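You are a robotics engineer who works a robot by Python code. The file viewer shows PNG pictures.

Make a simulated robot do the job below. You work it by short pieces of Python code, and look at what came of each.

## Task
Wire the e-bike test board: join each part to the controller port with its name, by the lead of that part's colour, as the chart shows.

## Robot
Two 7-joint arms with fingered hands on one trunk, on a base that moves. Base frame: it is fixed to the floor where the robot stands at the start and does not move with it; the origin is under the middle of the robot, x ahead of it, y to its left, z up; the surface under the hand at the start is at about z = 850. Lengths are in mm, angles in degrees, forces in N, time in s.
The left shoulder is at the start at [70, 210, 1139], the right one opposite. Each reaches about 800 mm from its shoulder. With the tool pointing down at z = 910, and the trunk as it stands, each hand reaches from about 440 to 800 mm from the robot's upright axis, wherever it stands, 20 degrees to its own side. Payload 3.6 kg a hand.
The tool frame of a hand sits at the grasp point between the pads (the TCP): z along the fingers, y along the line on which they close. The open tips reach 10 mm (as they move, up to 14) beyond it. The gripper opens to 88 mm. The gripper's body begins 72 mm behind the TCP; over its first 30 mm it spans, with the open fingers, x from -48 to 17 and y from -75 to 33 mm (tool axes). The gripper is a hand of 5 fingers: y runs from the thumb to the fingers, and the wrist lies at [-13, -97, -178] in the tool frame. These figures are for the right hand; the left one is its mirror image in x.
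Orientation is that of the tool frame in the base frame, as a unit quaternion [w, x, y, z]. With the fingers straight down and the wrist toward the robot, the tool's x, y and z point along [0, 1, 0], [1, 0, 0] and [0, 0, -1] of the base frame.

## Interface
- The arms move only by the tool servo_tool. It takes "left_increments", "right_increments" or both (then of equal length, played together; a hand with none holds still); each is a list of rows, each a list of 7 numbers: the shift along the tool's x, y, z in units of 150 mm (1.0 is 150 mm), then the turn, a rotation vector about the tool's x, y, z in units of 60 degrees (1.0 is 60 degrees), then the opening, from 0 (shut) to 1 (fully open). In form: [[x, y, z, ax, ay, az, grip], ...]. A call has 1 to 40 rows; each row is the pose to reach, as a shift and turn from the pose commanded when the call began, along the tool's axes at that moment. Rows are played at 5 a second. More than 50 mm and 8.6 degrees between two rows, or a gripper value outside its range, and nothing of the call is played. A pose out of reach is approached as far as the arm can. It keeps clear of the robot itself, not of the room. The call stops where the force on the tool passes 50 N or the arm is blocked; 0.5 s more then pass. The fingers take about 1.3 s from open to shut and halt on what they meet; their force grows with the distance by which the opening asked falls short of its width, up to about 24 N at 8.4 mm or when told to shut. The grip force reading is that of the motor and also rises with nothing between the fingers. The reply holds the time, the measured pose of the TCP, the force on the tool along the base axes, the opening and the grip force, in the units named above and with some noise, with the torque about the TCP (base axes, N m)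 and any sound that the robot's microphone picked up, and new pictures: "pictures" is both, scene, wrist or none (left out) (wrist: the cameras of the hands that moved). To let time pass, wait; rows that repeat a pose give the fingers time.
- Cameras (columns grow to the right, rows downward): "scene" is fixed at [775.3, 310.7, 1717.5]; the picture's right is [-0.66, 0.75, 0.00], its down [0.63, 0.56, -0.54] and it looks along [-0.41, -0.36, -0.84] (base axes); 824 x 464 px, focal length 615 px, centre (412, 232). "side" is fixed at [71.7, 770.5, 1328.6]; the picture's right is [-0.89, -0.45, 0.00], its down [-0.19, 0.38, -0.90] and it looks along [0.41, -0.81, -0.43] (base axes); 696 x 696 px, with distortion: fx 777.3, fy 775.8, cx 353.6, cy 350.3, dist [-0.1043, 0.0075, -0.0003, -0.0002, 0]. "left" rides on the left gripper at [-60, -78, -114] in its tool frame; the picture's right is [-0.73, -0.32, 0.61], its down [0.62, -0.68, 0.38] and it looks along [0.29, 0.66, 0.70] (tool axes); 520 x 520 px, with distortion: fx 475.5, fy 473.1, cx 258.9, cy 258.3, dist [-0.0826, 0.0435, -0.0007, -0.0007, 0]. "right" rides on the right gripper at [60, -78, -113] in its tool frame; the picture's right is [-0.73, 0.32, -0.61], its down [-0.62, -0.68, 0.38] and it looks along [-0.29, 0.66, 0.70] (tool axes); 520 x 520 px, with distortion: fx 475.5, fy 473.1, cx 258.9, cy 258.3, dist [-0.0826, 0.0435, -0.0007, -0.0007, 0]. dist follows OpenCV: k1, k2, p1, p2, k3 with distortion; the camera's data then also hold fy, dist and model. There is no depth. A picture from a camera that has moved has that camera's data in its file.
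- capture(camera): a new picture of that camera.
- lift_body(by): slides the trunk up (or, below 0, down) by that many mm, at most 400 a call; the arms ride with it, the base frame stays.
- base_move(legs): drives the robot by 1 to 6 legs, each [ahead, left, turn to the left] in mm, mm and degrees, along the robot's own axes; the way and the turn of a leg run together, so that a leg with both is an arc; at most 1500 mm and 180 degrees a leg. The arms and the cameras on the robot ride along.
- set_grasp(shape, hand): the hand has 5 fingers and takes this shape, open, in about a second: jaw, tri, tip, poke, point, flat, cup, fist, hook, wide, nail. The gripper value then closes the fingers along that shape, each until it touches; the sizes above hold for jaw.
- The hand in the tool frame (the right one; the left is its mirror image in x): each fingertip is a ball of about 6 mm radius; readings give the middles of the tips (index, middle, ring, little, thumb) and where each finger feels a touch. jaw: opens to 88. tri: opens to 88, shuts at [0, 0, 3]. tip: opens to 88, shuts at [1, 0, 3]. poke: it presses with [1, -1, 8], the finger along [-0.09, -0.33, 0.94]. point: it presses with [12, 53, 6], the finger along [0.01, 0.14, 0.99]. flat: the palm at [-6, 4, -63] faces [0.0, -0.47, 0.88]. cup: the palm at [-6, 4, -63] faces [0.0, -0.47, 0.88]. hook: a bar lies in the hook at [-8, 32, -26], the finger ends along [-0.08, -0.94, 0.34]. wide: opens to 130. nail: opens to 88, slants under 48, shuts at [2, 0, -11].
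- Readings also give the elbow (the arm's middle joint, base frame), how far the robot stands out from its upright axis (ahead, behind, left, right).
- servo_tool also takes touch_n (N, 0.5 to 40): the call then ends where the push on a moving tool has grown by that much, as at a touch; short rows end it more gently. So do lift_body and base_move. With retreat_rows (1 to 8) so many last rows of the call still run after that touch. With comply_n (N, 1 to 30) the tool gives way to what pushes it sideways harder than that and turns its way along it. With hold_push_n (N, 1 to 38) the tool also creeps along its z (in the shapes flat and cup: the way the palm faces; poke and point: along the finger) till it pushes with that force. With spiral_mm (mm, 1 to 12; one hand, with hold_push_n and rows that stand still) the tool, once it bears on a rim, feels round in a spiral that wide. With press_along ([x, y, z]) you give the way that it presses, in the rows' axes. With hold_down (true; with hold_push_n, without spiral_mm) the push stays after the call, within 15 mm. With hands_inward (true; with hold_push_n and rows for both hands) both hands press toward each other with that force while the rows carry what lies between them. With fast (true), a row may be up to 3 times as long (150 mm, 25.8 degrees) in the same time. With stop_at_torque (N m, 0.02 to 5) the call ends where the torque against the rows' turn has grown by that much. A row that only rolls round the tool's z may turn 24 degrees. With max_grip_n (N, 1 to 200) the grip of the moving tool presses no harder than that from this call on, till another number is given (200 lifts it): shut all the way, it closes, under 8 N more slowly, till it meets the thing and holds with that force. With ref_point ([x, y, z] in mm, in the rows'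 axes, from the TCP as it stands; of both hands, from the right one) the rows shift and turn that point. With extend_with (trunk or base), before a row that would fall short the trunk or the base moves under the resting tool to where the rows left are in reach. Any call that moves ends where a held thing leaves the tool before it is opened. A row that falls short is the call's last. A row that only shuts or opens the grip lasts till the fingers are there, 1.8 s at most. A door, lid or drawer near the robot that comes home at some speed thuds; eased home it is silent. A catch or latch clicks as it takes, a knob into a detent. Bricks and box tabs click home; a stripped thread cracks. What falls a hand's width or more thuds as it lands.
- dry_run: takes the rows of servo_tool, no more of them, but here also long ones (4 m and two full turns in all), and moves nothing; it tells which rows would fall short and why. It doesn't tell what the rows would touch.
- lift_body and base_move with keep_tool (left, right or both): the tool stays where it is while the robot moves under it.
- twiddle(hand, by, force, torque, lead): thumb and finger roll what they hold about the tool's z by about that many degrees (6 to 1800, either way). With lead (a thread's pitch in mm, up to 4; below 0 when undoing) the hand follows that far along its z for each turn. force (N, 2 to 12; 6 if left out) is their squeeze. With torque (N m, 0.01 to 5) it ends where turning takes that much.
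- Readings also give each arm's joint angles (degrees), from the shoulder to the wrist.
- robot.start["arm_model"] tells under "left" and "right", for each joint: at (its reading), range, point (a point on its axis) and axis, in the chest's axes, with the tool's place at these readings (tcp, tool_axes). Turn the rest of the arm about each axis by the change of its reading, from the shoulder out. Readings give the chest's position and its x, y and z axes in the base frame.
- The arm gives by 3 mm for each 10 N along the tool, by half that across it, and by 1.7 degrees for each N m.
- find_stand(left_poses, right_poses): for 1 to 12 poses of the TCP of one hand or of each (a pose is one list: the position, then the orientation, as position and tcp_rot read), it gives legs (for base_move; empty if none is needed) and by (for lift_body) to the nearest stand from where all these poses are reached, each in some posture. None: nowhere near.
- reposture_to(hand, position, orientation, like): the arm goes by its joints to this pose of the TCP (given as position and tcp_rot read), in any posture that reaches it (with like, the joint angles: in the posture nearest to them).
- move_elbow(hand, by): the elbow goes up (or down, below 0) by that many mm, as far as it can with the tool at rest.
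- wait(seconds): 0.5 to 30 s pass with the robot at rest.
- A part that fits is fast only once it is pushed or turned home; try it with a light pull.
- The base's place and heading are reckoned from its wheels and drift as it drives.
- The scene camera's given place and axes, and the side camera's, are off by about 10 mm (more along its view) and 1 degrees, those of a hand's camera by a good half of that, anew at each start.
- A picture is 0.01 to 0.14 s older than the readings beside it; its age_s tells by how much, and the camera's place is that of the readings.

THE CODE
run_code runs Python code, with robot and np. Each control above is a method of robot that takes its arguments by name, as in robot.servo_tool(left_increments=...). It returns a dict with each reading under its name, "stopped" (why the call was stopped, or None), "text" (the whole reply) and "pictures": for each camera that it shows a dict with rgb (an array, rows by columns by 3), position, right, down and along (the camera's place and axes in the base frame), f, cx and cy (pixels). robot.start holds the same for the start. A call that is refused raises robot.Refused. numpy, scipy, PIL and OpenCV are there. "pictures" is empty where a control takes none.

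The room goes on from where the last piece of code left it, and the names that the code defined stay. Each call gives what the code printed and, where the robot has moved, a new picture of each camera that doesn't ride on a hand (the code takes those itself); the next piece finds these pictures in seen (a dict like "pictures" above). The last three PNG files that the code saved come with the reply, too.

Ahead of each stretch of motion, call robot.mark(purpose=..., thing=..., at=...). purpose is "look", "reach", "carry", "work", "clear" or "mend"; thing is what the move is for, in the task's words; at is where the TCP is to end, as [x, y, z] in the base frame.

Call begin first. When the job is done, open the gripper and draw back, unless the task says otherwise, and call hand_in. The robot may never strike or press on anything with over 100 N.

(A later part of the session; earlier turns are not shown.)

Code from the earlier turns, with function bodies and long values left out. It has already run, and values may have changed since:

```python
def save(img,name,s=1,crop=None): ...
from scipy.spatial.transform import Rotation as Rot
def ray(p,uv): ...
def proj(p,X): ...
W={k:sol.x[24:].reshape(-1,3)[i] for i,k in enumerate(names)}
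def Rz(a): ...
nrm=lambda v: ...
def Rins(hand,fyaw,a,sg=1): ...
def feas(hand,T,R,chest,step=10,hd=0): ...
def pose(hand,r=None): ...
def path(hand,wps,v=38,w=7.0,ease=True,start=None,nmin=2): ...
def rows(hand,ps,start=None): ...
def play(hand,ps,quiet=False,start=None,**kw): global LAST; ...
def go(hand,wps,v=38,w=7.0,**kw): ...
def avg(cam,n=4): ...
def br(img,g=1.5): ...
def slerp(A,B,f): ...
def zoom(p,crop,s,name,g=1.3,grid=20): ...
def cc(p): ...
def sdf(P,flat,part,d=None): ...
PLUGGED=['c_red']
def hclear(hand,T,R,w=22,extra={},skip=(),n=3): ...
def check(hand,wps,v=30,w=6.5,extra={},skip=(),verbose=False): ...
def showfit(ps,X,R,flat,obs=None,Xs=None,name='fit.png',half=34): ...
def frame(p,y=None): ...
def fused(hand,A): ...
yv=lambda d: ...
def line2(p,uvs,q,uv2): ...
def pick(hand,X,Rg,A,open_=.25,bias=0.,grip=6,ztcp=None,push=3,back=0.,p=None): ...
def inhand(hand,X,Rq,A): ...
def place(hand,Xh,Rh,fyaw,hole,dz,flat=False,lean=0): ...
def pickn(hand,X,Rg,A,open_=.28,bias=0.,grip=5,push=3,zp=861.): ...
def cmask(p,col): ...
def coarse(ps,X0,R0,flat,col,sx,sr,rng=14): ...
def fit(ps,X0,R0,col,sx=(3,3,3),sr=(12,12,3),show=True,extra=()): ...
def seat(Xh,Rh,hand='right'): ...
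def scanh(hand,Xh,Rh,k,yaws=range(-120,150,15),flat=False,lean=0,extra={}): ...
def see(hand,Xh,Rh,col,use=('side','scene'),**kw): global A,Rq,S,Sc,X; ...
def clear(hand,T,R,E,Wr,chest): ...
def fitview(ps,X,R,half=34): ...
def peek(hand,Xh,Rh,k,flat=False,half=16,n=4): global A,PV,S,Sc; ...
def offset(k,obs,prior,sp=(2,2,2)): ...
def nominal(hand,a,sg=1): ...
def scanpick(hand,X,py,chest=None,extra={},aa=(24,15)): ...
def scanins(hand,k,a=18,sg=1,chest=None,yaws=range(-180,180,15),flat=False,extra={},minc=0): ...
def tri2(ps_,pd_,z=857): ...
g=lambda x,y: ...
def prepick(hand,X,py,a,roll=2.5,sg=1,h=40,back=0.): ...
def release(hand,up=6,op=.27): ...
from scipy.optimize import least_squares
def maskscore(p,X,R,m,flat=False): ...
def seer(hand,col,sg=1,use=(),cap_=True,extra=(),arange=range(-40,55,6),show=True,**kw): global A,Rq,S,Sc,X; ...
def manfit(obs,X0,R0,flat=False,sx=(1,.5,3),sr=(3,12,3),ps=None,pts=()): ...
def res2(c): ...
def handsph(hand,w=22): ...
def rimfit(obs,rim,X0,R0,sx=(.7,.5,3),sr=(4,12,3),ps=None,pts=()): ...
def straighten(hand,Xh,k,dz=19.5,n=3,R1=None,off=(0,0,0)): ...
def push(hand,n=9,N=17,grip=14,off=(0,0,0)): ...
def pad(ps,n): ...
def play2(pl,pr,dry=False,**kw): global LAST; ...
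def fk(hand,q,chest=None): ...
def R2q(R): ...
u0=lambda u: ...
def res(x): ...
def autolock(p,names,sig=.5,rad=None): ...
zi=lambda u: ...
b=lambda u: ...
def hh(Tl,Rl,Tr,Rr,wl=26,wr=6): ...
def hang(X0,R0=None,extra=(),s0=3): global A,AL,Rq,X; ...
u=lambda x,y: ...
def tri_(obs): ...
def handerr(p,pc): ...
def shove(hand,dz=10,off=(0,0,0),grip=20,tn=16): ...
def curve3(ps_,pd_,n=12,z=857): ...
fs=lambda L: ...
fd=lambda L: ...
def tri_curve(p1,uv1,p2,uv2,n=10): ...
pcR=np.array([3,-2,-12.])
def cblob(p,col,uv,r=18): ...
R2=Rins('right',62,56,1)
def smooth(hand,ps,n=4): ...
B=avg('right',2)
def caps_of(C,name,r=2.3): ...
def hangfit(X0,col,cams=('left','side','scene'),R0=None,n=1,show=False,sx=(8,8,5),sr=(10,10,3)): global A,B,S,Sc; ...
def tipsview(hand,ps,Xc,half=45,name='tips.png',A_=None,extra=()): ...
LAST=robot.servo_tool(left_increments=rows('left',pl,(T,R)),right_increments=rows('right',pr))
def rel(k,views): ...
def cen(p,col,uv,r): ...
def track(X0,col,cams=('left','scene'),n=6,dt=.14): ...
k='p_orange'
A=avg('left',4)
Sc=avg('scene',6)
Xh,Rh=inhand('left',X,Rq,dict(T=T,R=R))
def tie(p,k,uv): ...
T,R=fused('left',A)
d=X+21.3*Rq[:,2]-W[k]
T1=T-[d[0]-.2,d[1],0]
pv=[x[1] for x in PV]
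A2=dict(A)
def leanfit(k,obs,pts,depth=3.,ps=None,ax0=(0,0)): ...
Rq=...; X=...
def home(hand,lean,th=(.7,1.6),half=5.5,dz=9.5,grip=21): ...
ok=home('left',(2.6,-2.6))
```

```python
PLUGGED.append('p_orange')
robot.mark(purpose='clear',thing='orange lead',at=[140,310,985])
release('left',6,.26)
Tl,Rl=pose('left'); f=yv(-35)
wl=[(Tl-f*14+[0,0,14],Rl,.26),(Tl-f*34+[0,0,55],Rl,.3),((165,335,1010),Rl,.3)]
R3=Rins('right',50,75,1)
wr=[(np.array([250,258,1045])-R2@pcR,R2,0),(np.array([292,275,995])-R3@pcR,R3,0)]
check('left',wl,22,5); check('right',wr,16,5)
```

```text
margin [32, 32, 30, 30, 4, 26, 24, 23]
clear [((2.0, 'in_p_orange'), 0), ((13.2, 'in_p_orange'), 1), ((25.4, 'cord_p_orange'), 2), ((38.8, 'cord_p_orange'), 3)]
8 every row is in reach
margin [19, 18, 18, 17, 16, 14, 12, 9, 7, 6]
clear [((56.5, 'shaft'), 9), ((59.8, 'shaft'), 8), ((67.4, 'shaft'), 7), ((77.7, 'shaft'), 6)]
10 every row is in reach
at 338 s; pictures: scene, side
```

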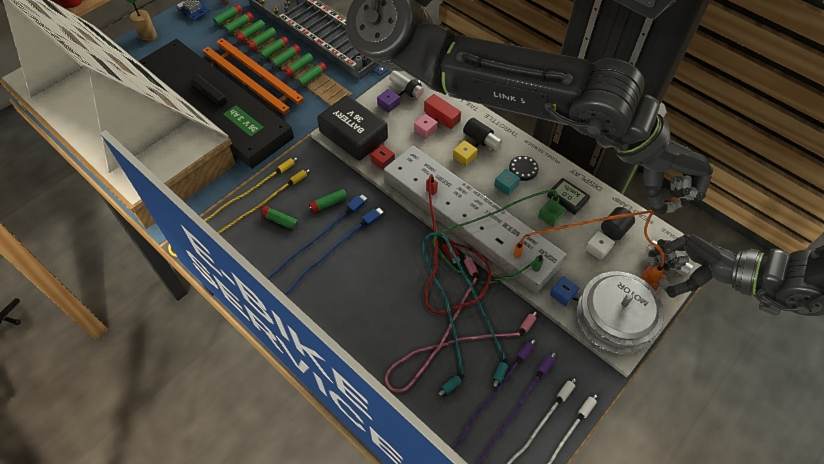

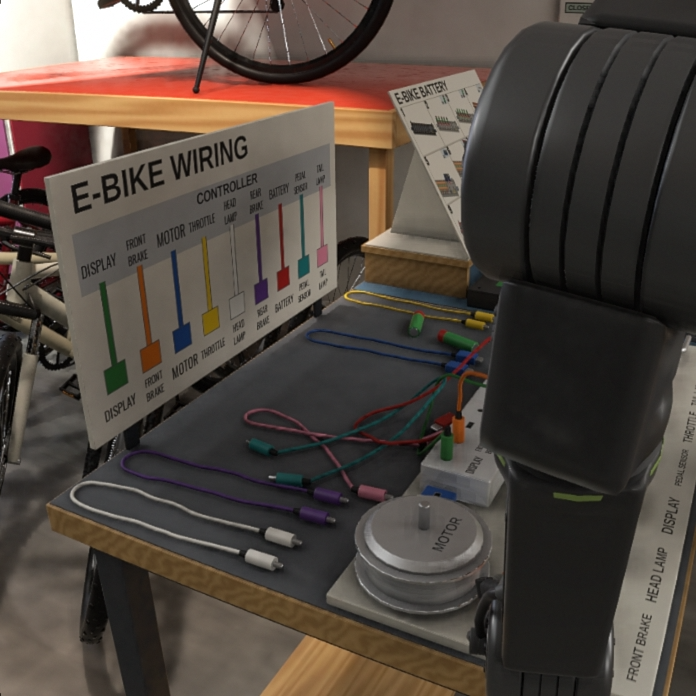

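```python
wl=[(Tl-f*14+[0,0,14],Rl,.26),(Tl-f*34+[0,0,55],Rl,.3),((160,365,1010),Rl,.3)]
wr=[(np.array([235,262,1045])-R2@pcR,R2,0),(np.array([274,278,990])-R3@pcR,R3,0)]
pl=path('left',wl,22,5); pr=path('right',wr,16,5); Te=pr[-1][0]; pr=pr+[(Te+[1,0,0],R3,.4),(Te+[2,0,2],R3,.7),(Te+[2,0,2],R3,.7)]
print([hh(a[0],a[1],b[0],b[1],26,b[2]*88) for a,b in zip(pad(pl,len(pr)),pr)])
robot.mark(purpose='clear',thing='orange lead',at=list(Te.round()))
play2(pl,pr)
B=avg('right',2); save(br(B['rgb'],1.4),'a.png',1.6); Sc=avg('scene',3); zs=zoom(Sc,(480,180,740,380),5,'b.png',1.5)
```

```text
[np.float64(100.4), np.float64(88.4), np.float64(77.8), np.float64(74.5), np.float64(76.3), np.float64(83.1), np.float64(92.6), np.float64(103.1), np.float64(108.9), np.float64(99.4), np.float64(87.2), np.float64(87.2)]
t 341.7 left pos [158.9, 362.8, 1008.4] F [0.1, 0.2, 0.2] M [0.0, 0.01, 0.01] w 26.2 gf 0.1 q [24.5, 98.3, -107.4, 102.2, 8.6, 61.3, -64.1] chest 1386.8 stopped None
   > left joints allow a turn about the tool's z of: [160.0, -30.0]
   > right joints allow a turn about the tool's z of: [60.0, 0.0]
t 341.7 right pos [279.5, 284.1, 981.5] F [-0.9, 0.6, 0.5] M [0.02, -0.01, 0.0] w 63.9 gf 0.1 q [50.0, -17.0, -91.7, 66.5, 77.8, -53.6, -69.3] chest 1386.8 stopped None
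   > left joints allow a turn about the tool's z of: [160.0, -30.0]
   > right joints allow a turn about the tool's z of: [60.0, 0.0]
at 342 s; pictures: scene, side, a.png, b.png
```

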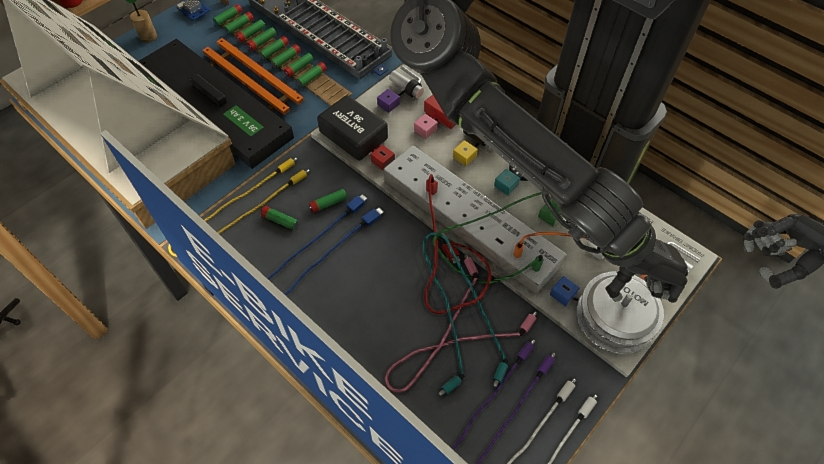

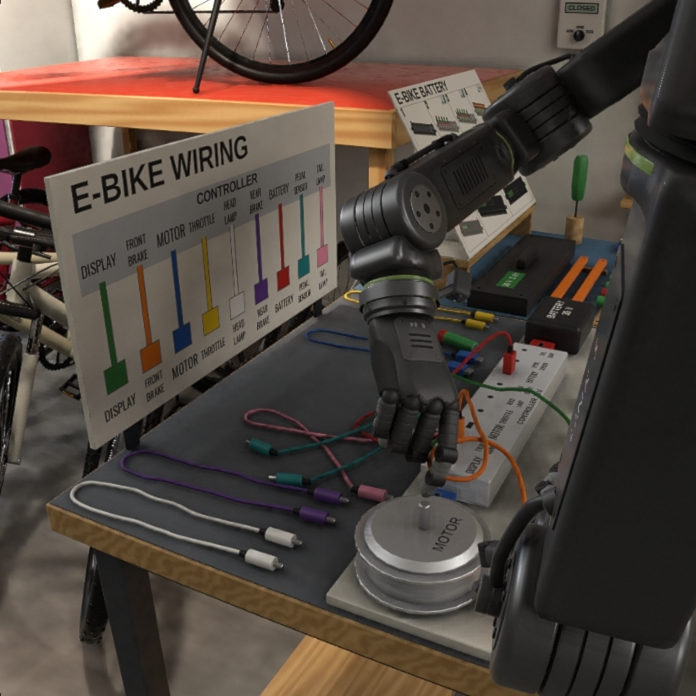

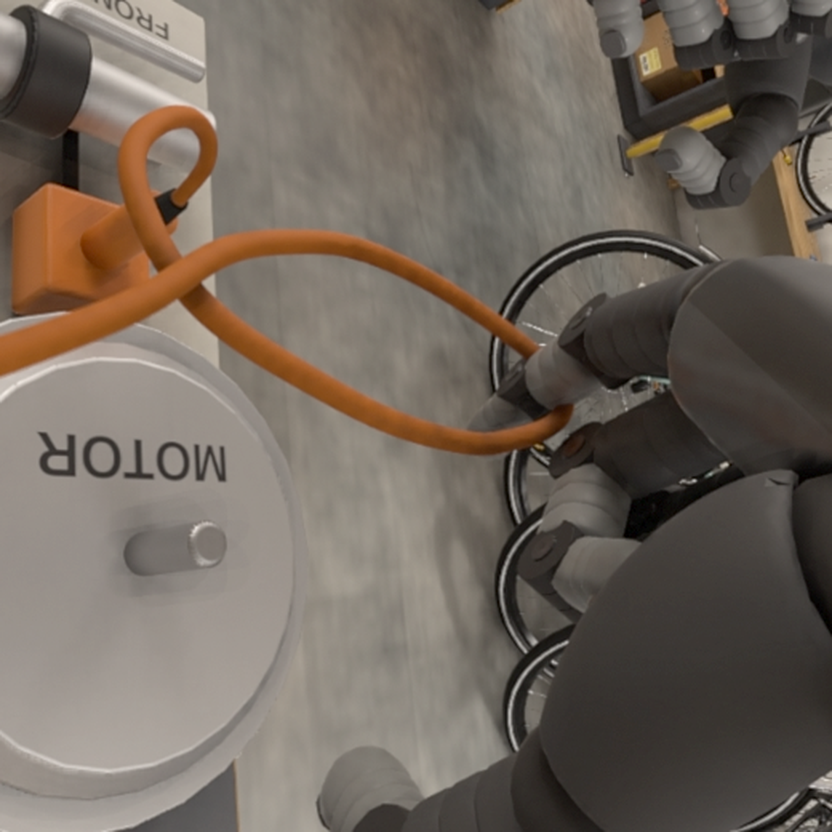

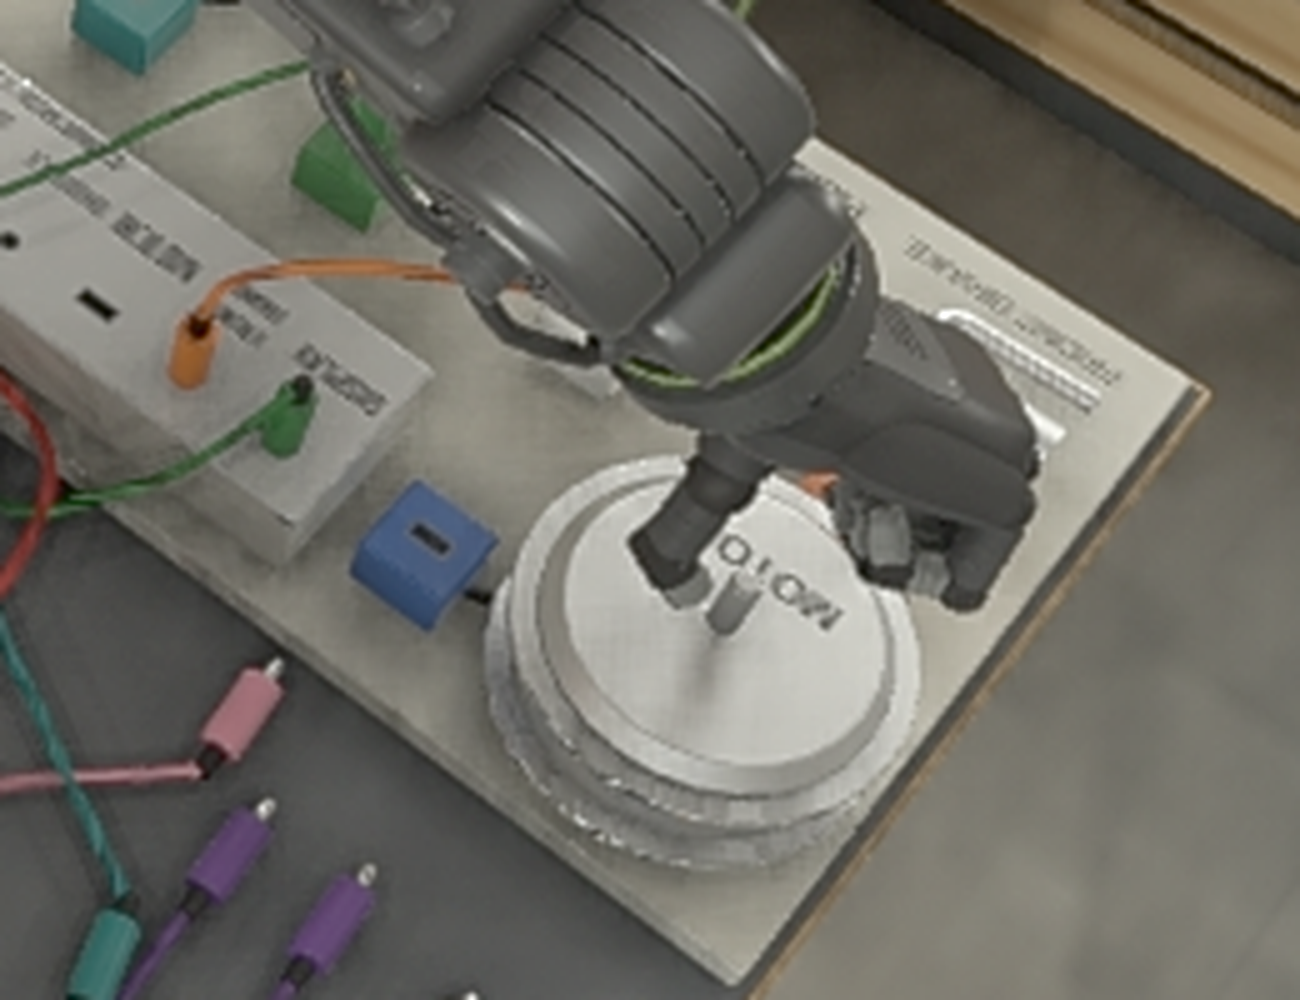

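```python
T,R=pose('right')
robot.mark(purpose='clear',thing='orange lead',at=list((T+[-8,-22,62]).round()))
go('right',[(T+[-4,-10,25],R,.8),(T+[-8,-22,62],R,.8)],v=16,touch_n=2.5)
B=avg('right',2); save(br(B['rgb'],1.4),'a.png',1.6)
```

```text
t 345.2 right pos [272.7, 261.8, 1043.2] F [0.4, 0.5, -0.6] M [-0.01, 0.02, -0.01] w 71.0 gf 0.1 q [56.0, -11.3, -89.8, 82.8, 76.5, -57.8, -57.5] chest 1387.5 stopped None
   > right joints allow a turn about the tool's z of: [80.0, -20.0]
at 345 s; pictures: scene, side, a.png
```

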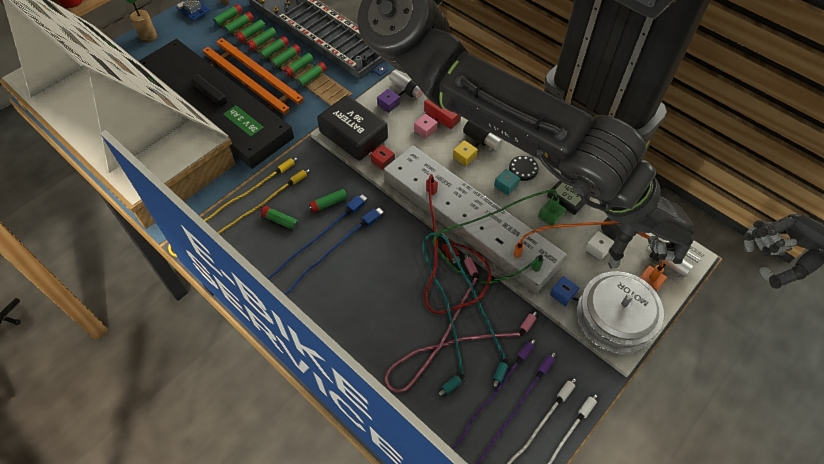

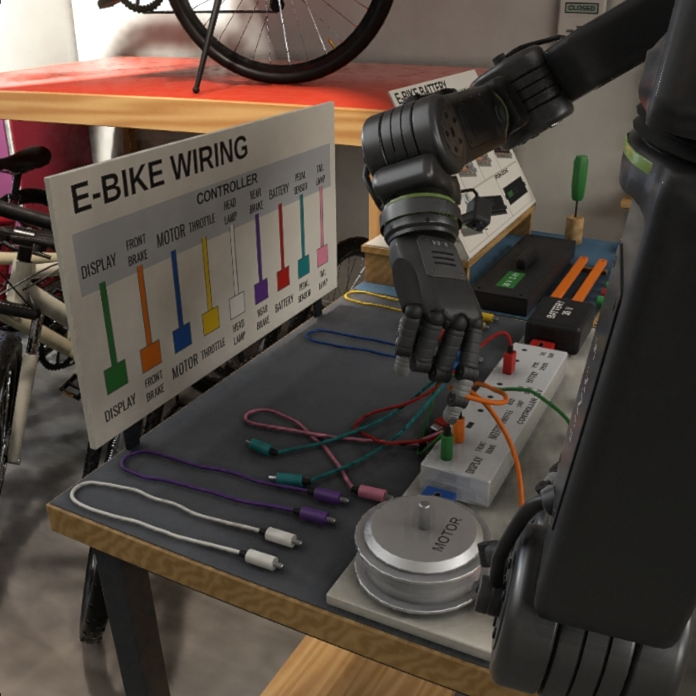

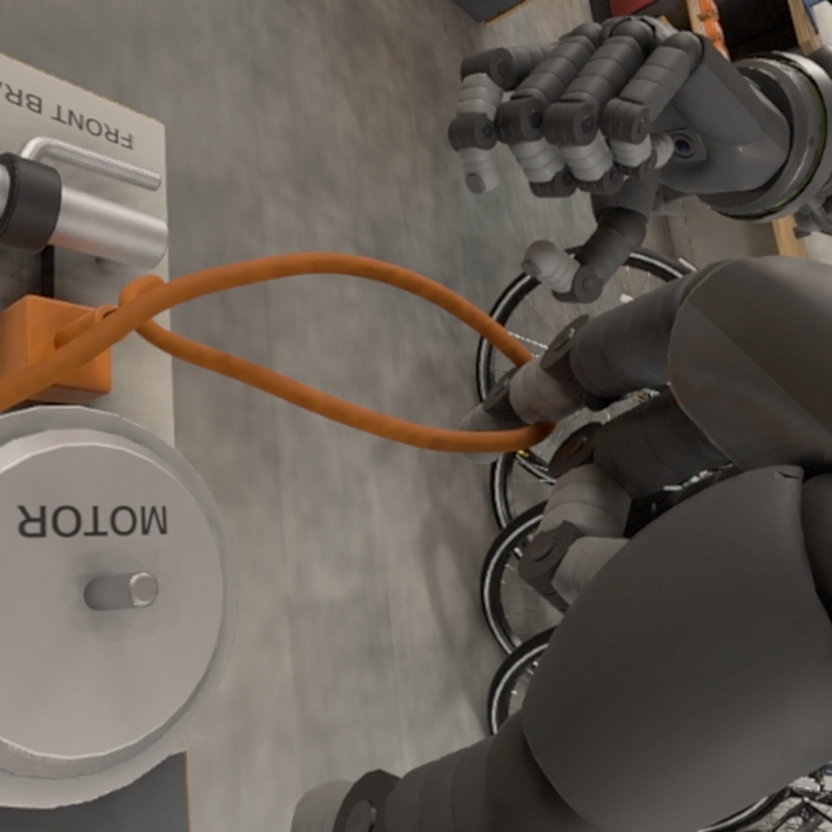

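```python
T,R=pose('right'); tp=T+R@np.array(LAST['right_fingertips'])[0]; print(tp,LAST['right_fingertips'])
S=avg('side',3); zd=zoom(S,(400,330,560,520),6,'b.png',1.5)
ch=LAST['chest position']
for yaw in(170,200,230):
    for t in(25,40,55):
        ax=np.cross([0,0,-1.],yv(yaw)); Rn=Rot.from_rotvec(ax*np.radians(t)).as_matrix()@R
        Tn=tp+[0,-10,0]-Rn@(R.T@(tp-T)); print(yaw,t,Rn[:,2].round(2),int(feas('right',Tn,Rn,ch,12)[0]))
```

```text
[ 240.91  289.41 1040.59] [[0.0, 42.1, 2.7], [-7.1, -3.4, -39.3], [-21.2, -5.4, -45.9], [-30.2, -7.0, -52.7], [0.4, -42.3, 2.0]]
170 25 [-0.25  0.27 -0.93] 12
170 40 [-0.48  0.31 -0.82] 8
170 55 [-0.67  0.34 -0.66] -99
200 25 [-0.24  0.05 -0.97] 5
200 40 [-0.47 -0.03 -0.88] -3
200 55 [-0.67 -0.11 -0.74] -99
230 25 [-0.11 -0.13 -0.98] 0
230 40 [-0.27 -0.32 -0.91] -99
230 55 [-0.41 -0.49 -0.77] -99
at 345 s; pictures: b.png
```

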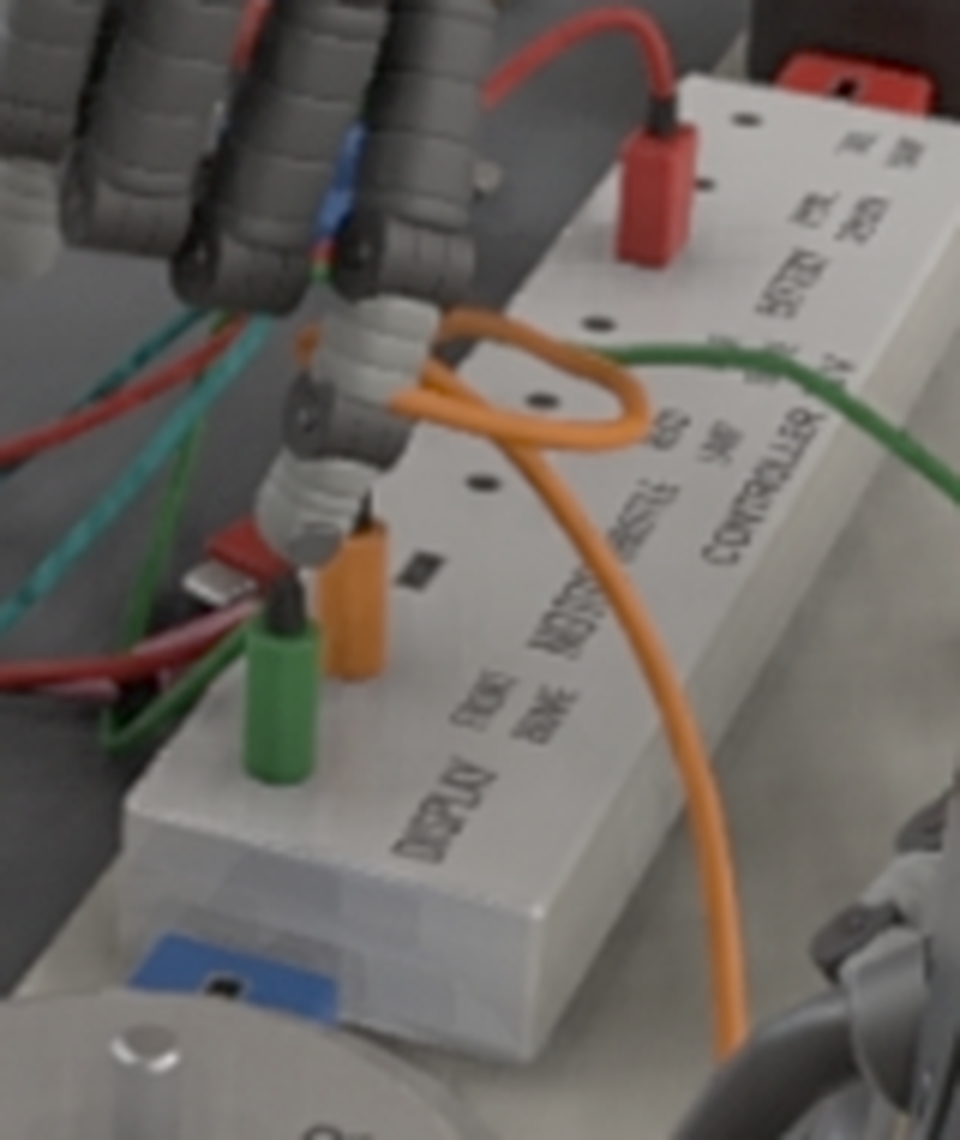

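```python
ax=np.cross([0,0,-1.],yv(175)); Rn=Rot.from_rotvec(ax*np.radians(40)).as_matrix()@R; kn=T+R@np.array([2,45,-14.])
Tn=kn+[-10,-25,-8]-Rn@np.array([2,45,-14.])
if check('right',[(Tn,Rn,.8)],20,6):
    robot.mark(purpose='clear',thing='orange lead',at=list(Tn.round()))
    go('right',[(Tn,Rn,.8)],20,6)
B=avg('right',2); save(br(B['rgb'],1.4),'a.png',1.6)
S=avg('side',3); zd=zoom(S,(400,330,560,520),6,'b.png',1.5)
```

```text
margin [12, 12, 13, 13, 13, 13, 12, 12, 11]
clear [((71.1, 'cord_c_green'), 8), ((73.7, 'cord_c_green'), 7), ((79.6, 'cord_c_green'), 6), ((87.8, 'cord_c_green'), 5)]
9 every row is in reach
t 347.4 right pos [242.9, 239.2, 1013.2] F [0.1, 0.8, -0.1] M [-0.02, -0.01, -0.01] w 70.9 gf 0.1 q [46.7, -11.2, -85.8, 58.3, 119.2, -67.0, -84.3] chest 1387.0 stopped None
   > right joints allow a turn about the tool's z of: [40.0, -10.0]
at 347 s; pictures: scene, side, a.png, b.png
```

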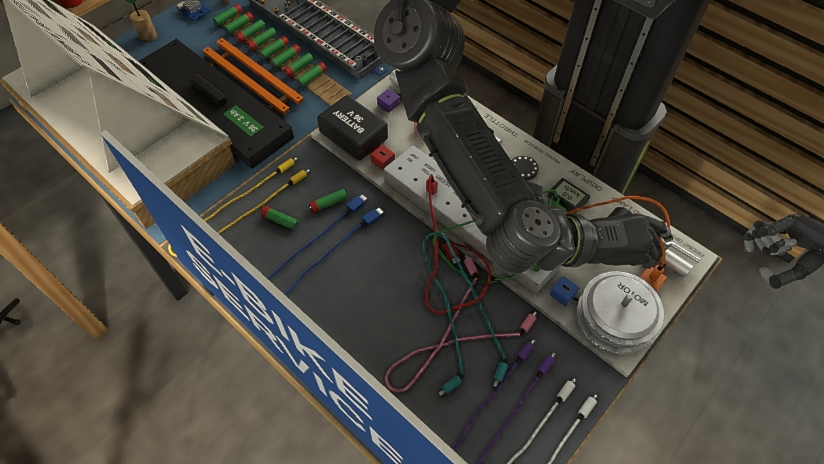

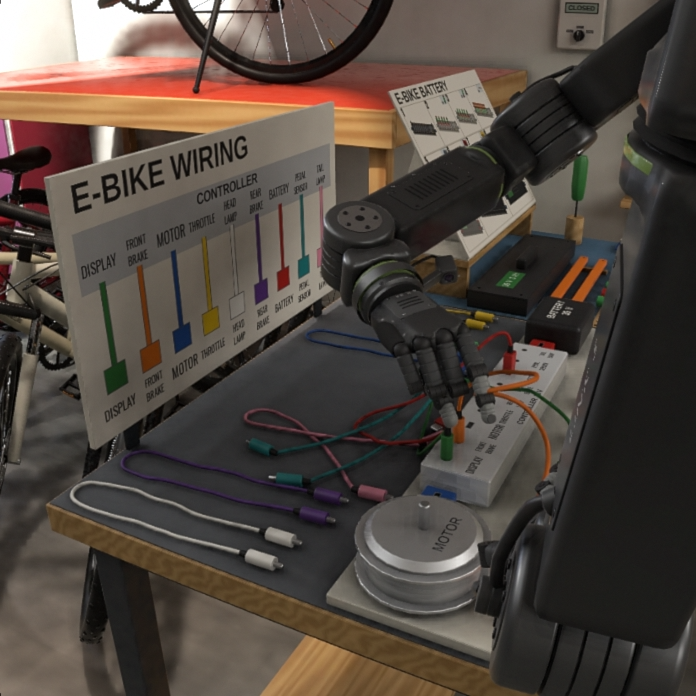

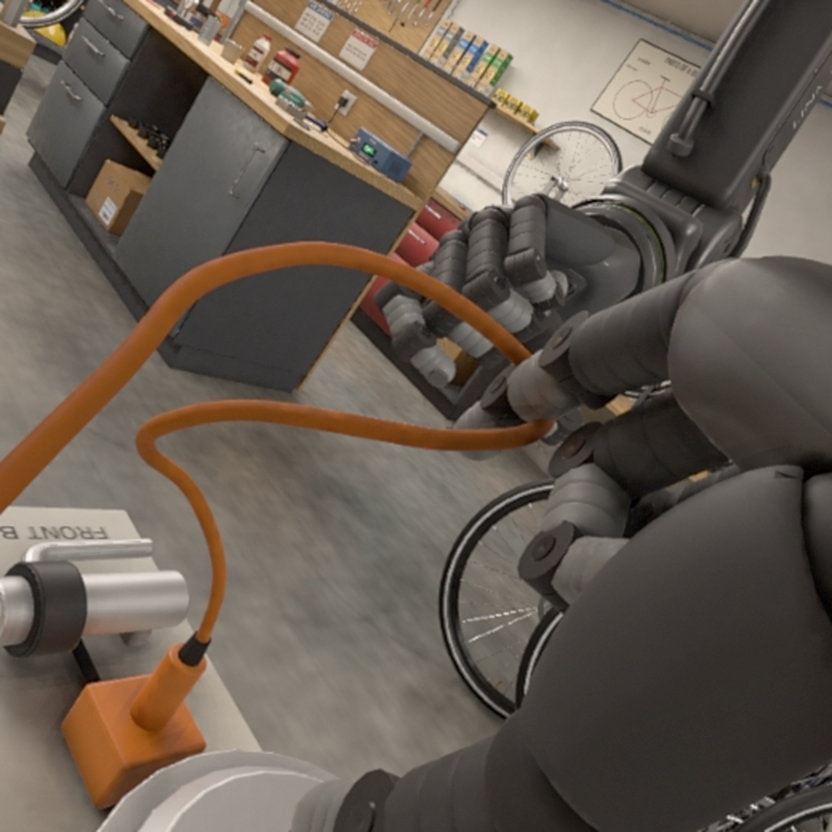

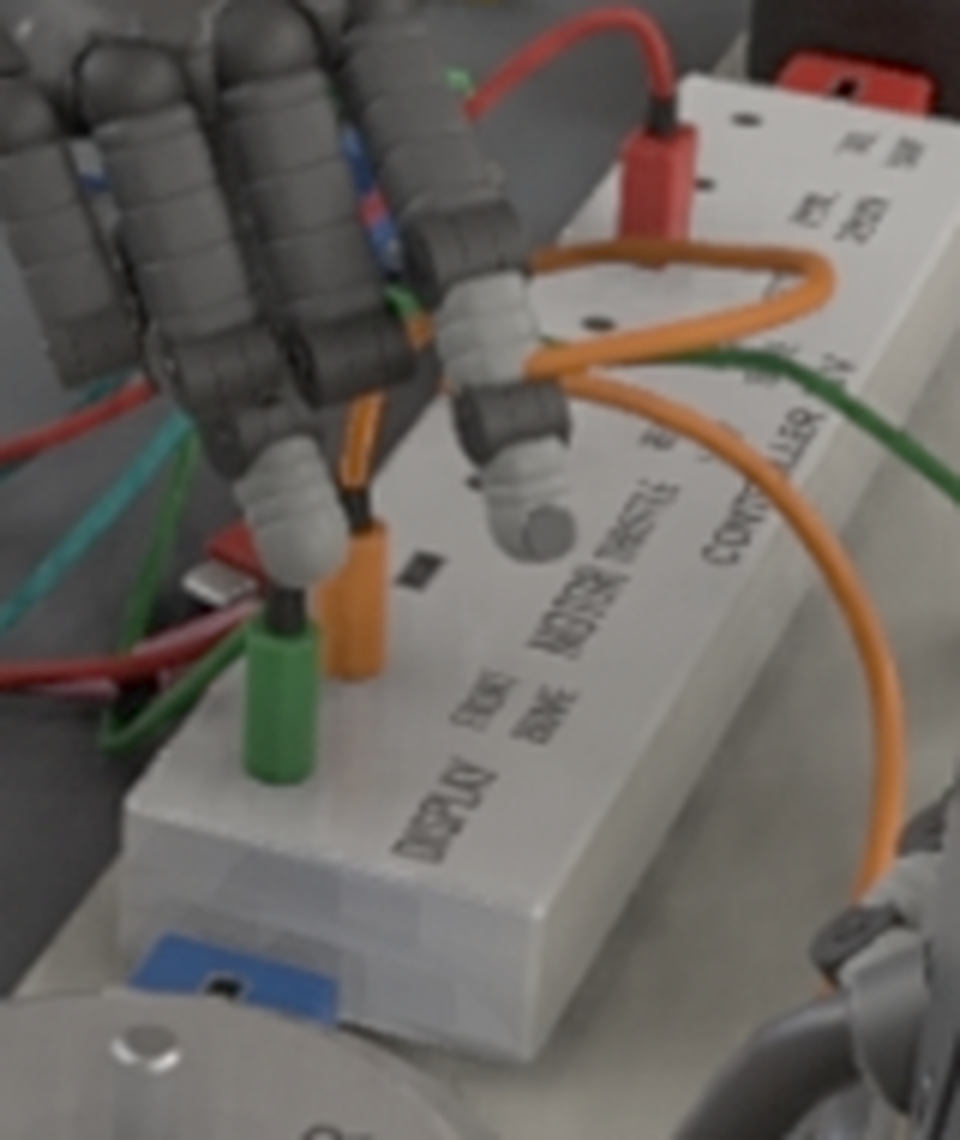

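```python
T,R=pose('right'); u=-R[:,2]; print(T+R@np.array([2,45,-14.]),u)
ps=[(T+u*s,R,.8) for s in (6,14,22,28,32,36,40,43,46,49,52,55,58,61,64)]
d=robot.dry_run(right_increments=rows('right',ps))['text'].split('\n')[0]; print(d)
robot.mark(purpose='clear',thing='orange lead',at=list(ps[-1][0].round()))
play('right',ps,touch_n=2)
B=avg('right',2); save(br(B['rgb'],1.4),'a.png',1.6)
S=avg('side',3); zd=zoom(S,(400,300,560,520),6,'b.png',1.5)
```

```text
[ 222.41  262.33 1048.84] [ 0.49 -0.25  0.84]
every row is in reach
t 351.1 right pos [275.6, 221.2, 1065.0] F [-0.1, -0.3, -0.7] M [-0.01, -0.05, -0.02] w 70.9 gf 0.0 q [54.2, -7.1, -85.1, 64.9, 124.3, -68.2, -79.5] chest 1387.0 stopped None
   > right joints allow a turn about the tool's z of: [50.0, -20.0]
at 351 s; pictures: scene, side, a.png, b.png
```

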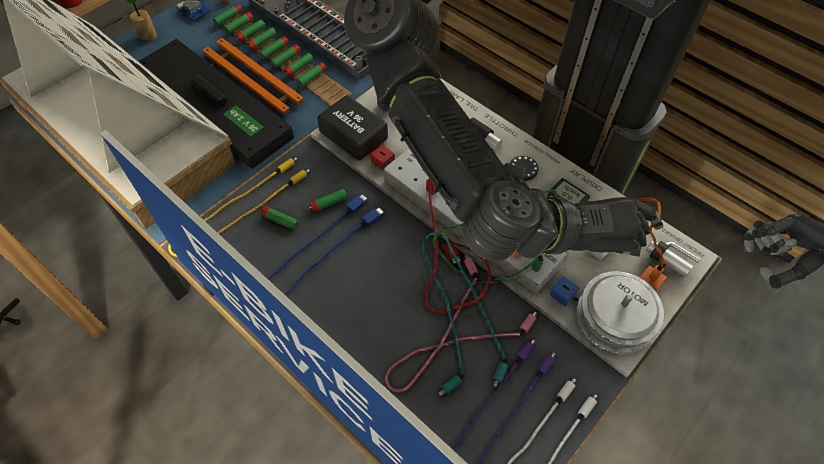

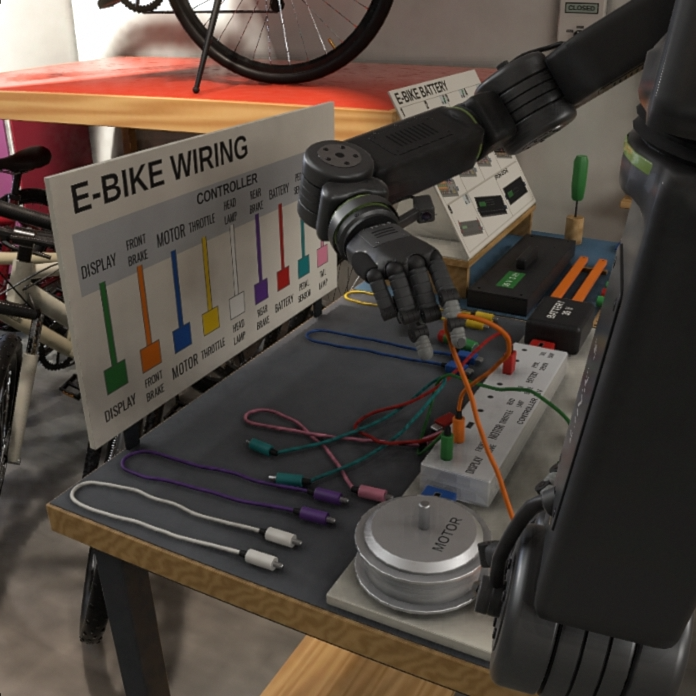

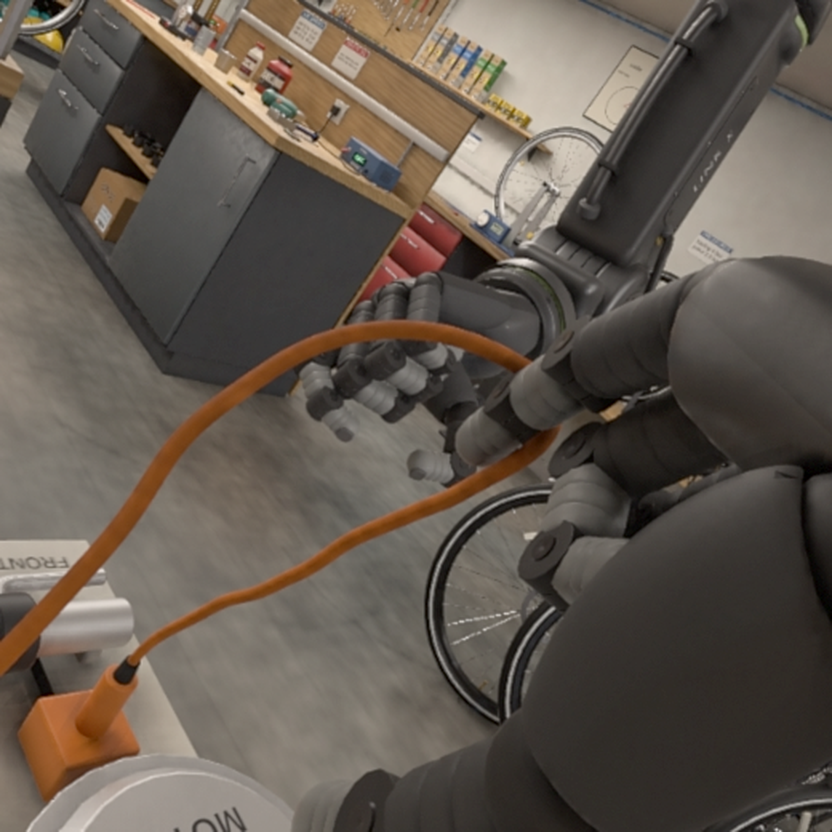

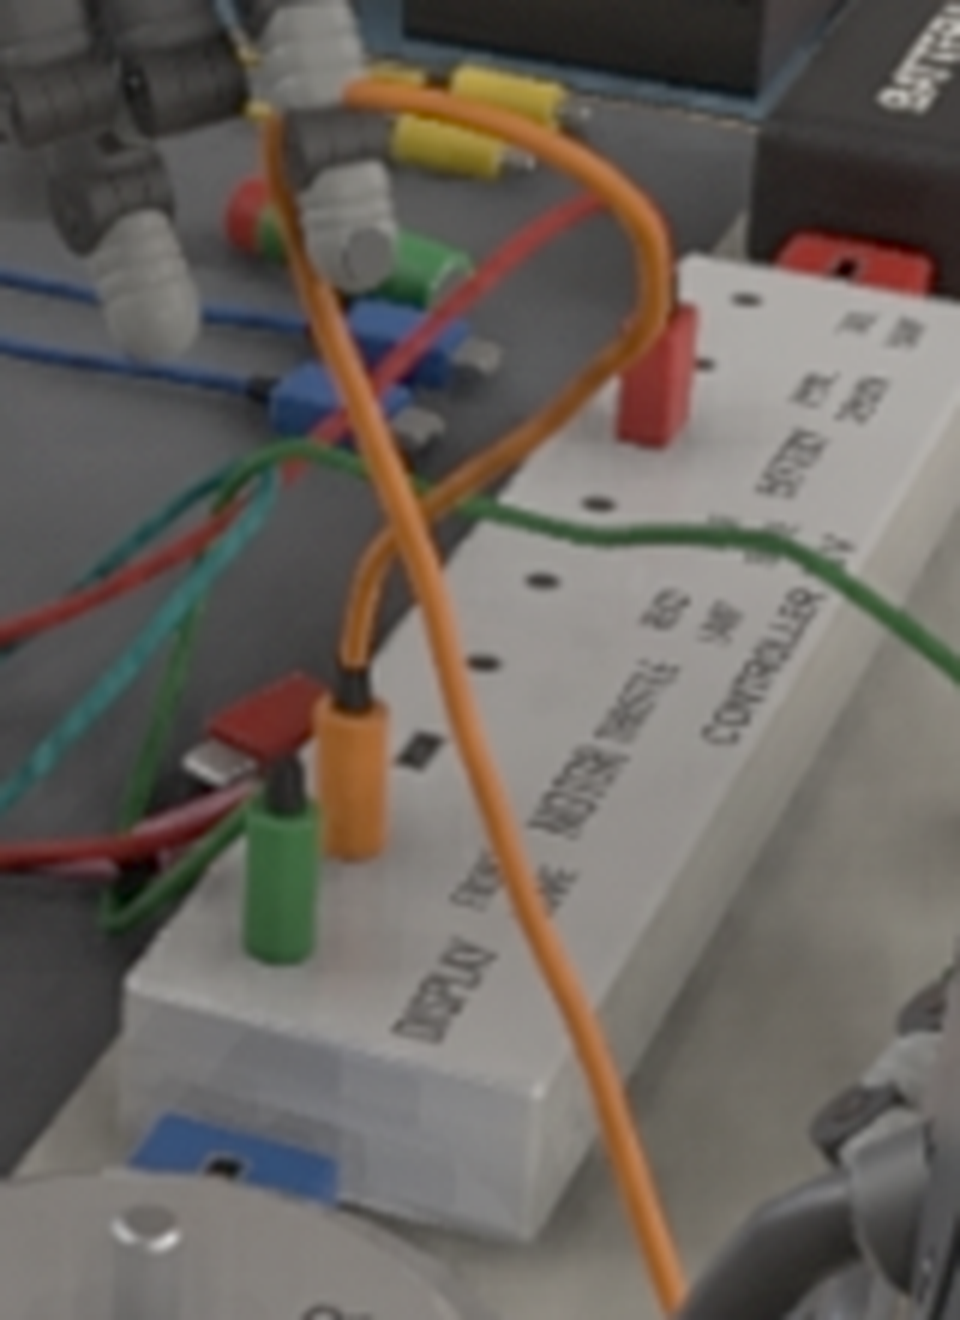

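```python
T,R=pose('right'); u=nrm(-R[:,2]+[0,.15,0])
ps=[(T+u*s,R,.8) for s in np.arange(3,34,2.2)]
play('right',ps,touch_n=1.8)
B=avg('right',2); save(br(B['rgb'],1.4),'a.png',1.6)
S=avg('side',3); zd=zoom(S,(400,270,560,520),5,'b.png',1.5)
```

```text
t 352.4 right pos [276.3, 222.2, 1068.5] F [-1.5, -0.1, -2.4] M [-0.06, -0.08, 0.04] w 70.8 gf 0.1 q [55.5, -7.1, -86.2, 65.1, 125.9, -67.6, -79.7] chest 1386.1 stopped stopped in row 4 (right hand): the force on the tool changed by as much as was asked; the commanded pose now lies on the row's line, as far along as the tool got
   > right joints allow a turn about the tool's z of: [50.0, -20.0]
   > stopped in row 4 (right hand): the force on the tool changed by as much as was asked; the commanded pose now lies on the row's line, as far along as the tool got
at 352 s; pictures: scene, side, a.png, b.png
```

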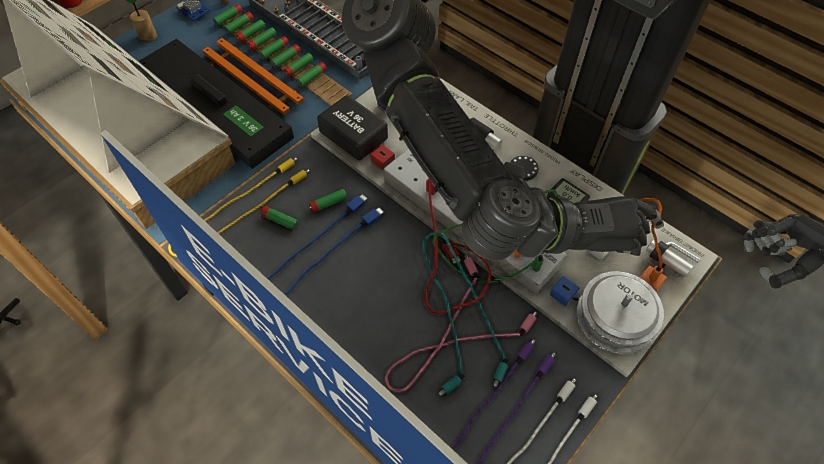

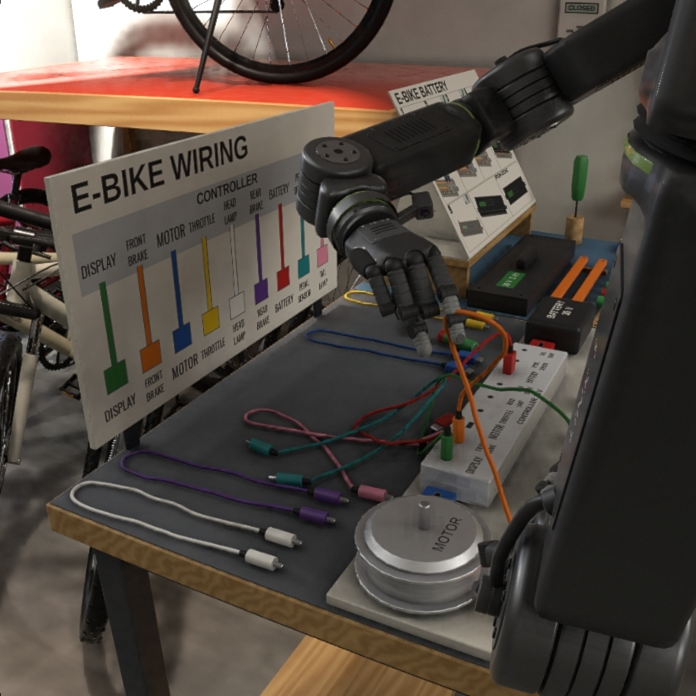

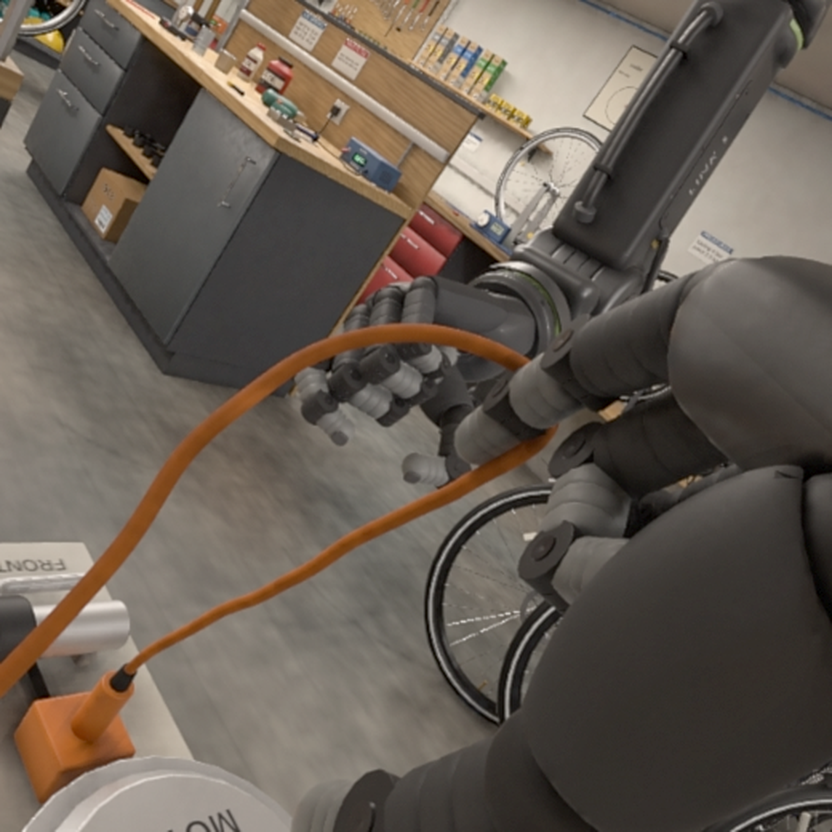

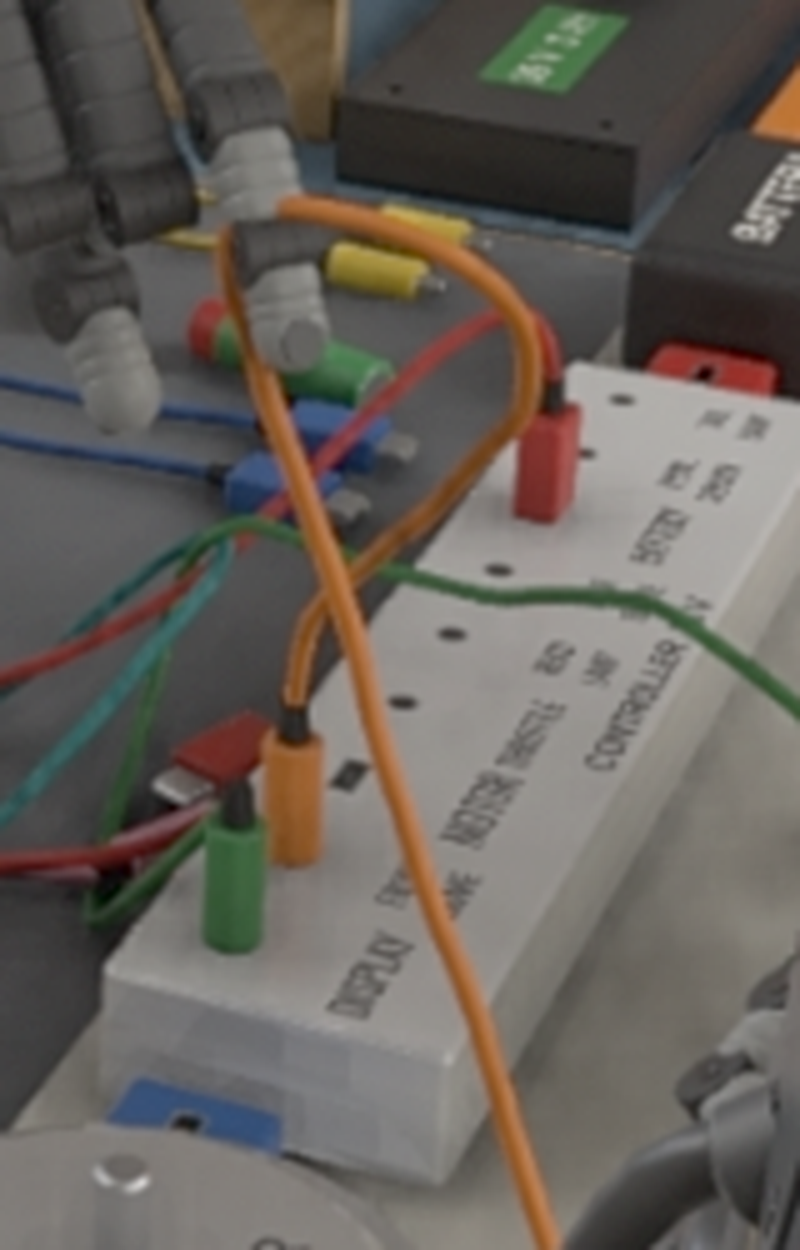

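```python
T,R=pose('right'); kt=np.array([2,45,-14.]); bo=W['p_orange']+[0,0,37]; print('len',np.linalg.norm(T+R@kt-bo),R.T@nrm(bo-T-R@kt))
ch=LAST['chest position']; res=[]
for az in(-20,-35,-50,-65):
    for el in(20,32):
        K_=bo+175*(yv(az)*np.cos(np.radians(el))+[0,0,np.sin(np.radians(el))]); d=nrm(bo-K_)
        for h in(70,85,100,115):
            for a in(45,60,75):
                Rn=Rins('right',h,a,1); Tn=K_-Rn@kt; dt=Rn.T@d; esc=(-dt[0]+dt[1])*.707
                if esc<.55: continue
                m=feas('right',Tn,Rn,ch,15)[0]
                if m>8: res.append((round(esc,2),az,el,h,a,int(m),dt.round(2),K_.round(),hclear('right',Tn,Rn,70,{},(),1)))
for r_ in sorted(res,key=lambda x:-x[0])[:14]: print(r_)
```

```text
len 201.00567555443644 [-0.   -0.14  0.99]
(np.float64(0.86), -50, 20, 85, 75, 16, array([-0.55,  0.66,  0.5 ]), array([282., 152., 982.]), [(31.5, 'cord_c_green')])
(np.float64(0.86), -65, 20, 70, 75, 29, array([-0.55,  0.66,  0.5 ]), array([246., 129., 982.]), [(41.4, 'cord_c_orange')])
(np.float64(0.83), -50, 20, 70, 75, 24, array([-0.37,  0.81,  0.45]), array([282., 152., 982.]), [(31.2, 'cord_c_green')])
(np.float64(0.83), -65, 20, 85, 75, 21, array([-0.7 ,  0.47,  0.54]), array([246., 129., 982.]), [(43.2, 'cord_c_green')])
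(np.float64(0.76), -50, 20, 85, 60, 24, array([-0.4 ,  0.66,  0.63]), array([282., 152., 982.]), [(32.1, 'cord_c_green')])
(np.float64(0.76), -65, 20, 70, 60, 35, array([-0.4 ,  0.66,  0.63]), array([246., 129., 982.]), [(41.7, 'cord_c_orange')])
(np.float64(0.75), -35, 20, 70, 75, 16, array([-0.15,  0.91,  0.39]), array([311., 184., 982.]), [(53.3, 'cord_c_green')])
(np.float64(0.74), -35, 20, 85, 60, 15, array([-0.24,  0.81,  0.53]), array([311., 184., 982.]), [(52.7, 'cord_c_green')])
(np.float64(0.74), -50, 20, 70, 60, 32, array([-0.24,  0.81,  0.53]), array([282., 152., 982.]), [(31.6, 'cord_c_green')])
(np.float64(0.74), -50, 32, 85, 75, 16, array([-0.44,  0.6 ,  0.67]), array([ 272.,  164., 1015.]), [(68.0, 'cord_c_green')])
(np.float64(0.74), -65, 32, 70, 75, 28, array([-0.44,  0.6 ,  0.67]), array([ 239.,  143., 1015.]), [(68.0, 'cord_c_orange')])
(np.float64(0.73), -65, 20, 100, 75, 11, array([-0.79,  0.24,  0.57]), array([246., 129., 982.]), [(43.7, 'cord_c_green')])
(np.float64(0.71), -35, 32, 85, 75, 8, array([-0.27,  0.73,  0.62]), array([ 298.,  193., 1015.]), [(80.7, 'cord_c_green')])
(np.float64(0.71), -50, 20, 100, 60, 13, array([-0.53,  0.47,  0.7 ]), array([282., 152., 982.]), [(32.5, 'cord_c_green')])
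at 352 s; pictures: none, as the robot has not moved
```

```python
kt2=np.array([3,34,-14.]); az,el=-42,22; dirn=yv(az)*np.cos(np.radians(el))+[0,0,np.sin(np.radians(el))]
Rn=Rins('right',78,72,1); Tn=bo+180*dirn-Rn@kt2; Rm=slerp(R,Rn,.5); Km=bo+178*nrm(nrm(T+R@kt-bo)+dirn)
wr=[(Km-Rm@((kt+kt2)/2),Rm,.6),(Tn,Rn,.35)]
if check('right',wr,18,6):
    robot.mark(purpose='mend',thing='orange lead (caught on the finger)',at=list(Tn.round()))
    go('right',wr,18,6)
B=avg('right',2); save(br(B['rgb'],1.4),'a.png',1.6)
S=avg('side',3); zd=zoom(S,(380,290,580,520),5,'b.png',1.5)
```

```text
margin [15, 15, 14, 14, 15, 15, 16, 17, 18, 18]
clear [((46.8, 'cord_c_green'), 9), ((51.1, 'cord_c_green'), 8), ((60.6, 'cord_c_green'), 7), ((74.6, 'cord_c_green'), 6)]
10 every row is in reach
t 354.9 right pos [335.6, 166.9, 976.7] F [0.6, -0.1, -0.7] M [0.02, 0.02, 0.03] w 30.6 gf 0.2 q [59.9, -2.8, -95.5, 69.8, 104.1, -65.8, -110.7] chest 1386.0 stopped None
   > right joints allow a turn about the tool's z of: [60.0, -80.0]
at 355 s; pictures: scene, side, a.png, b.png
```

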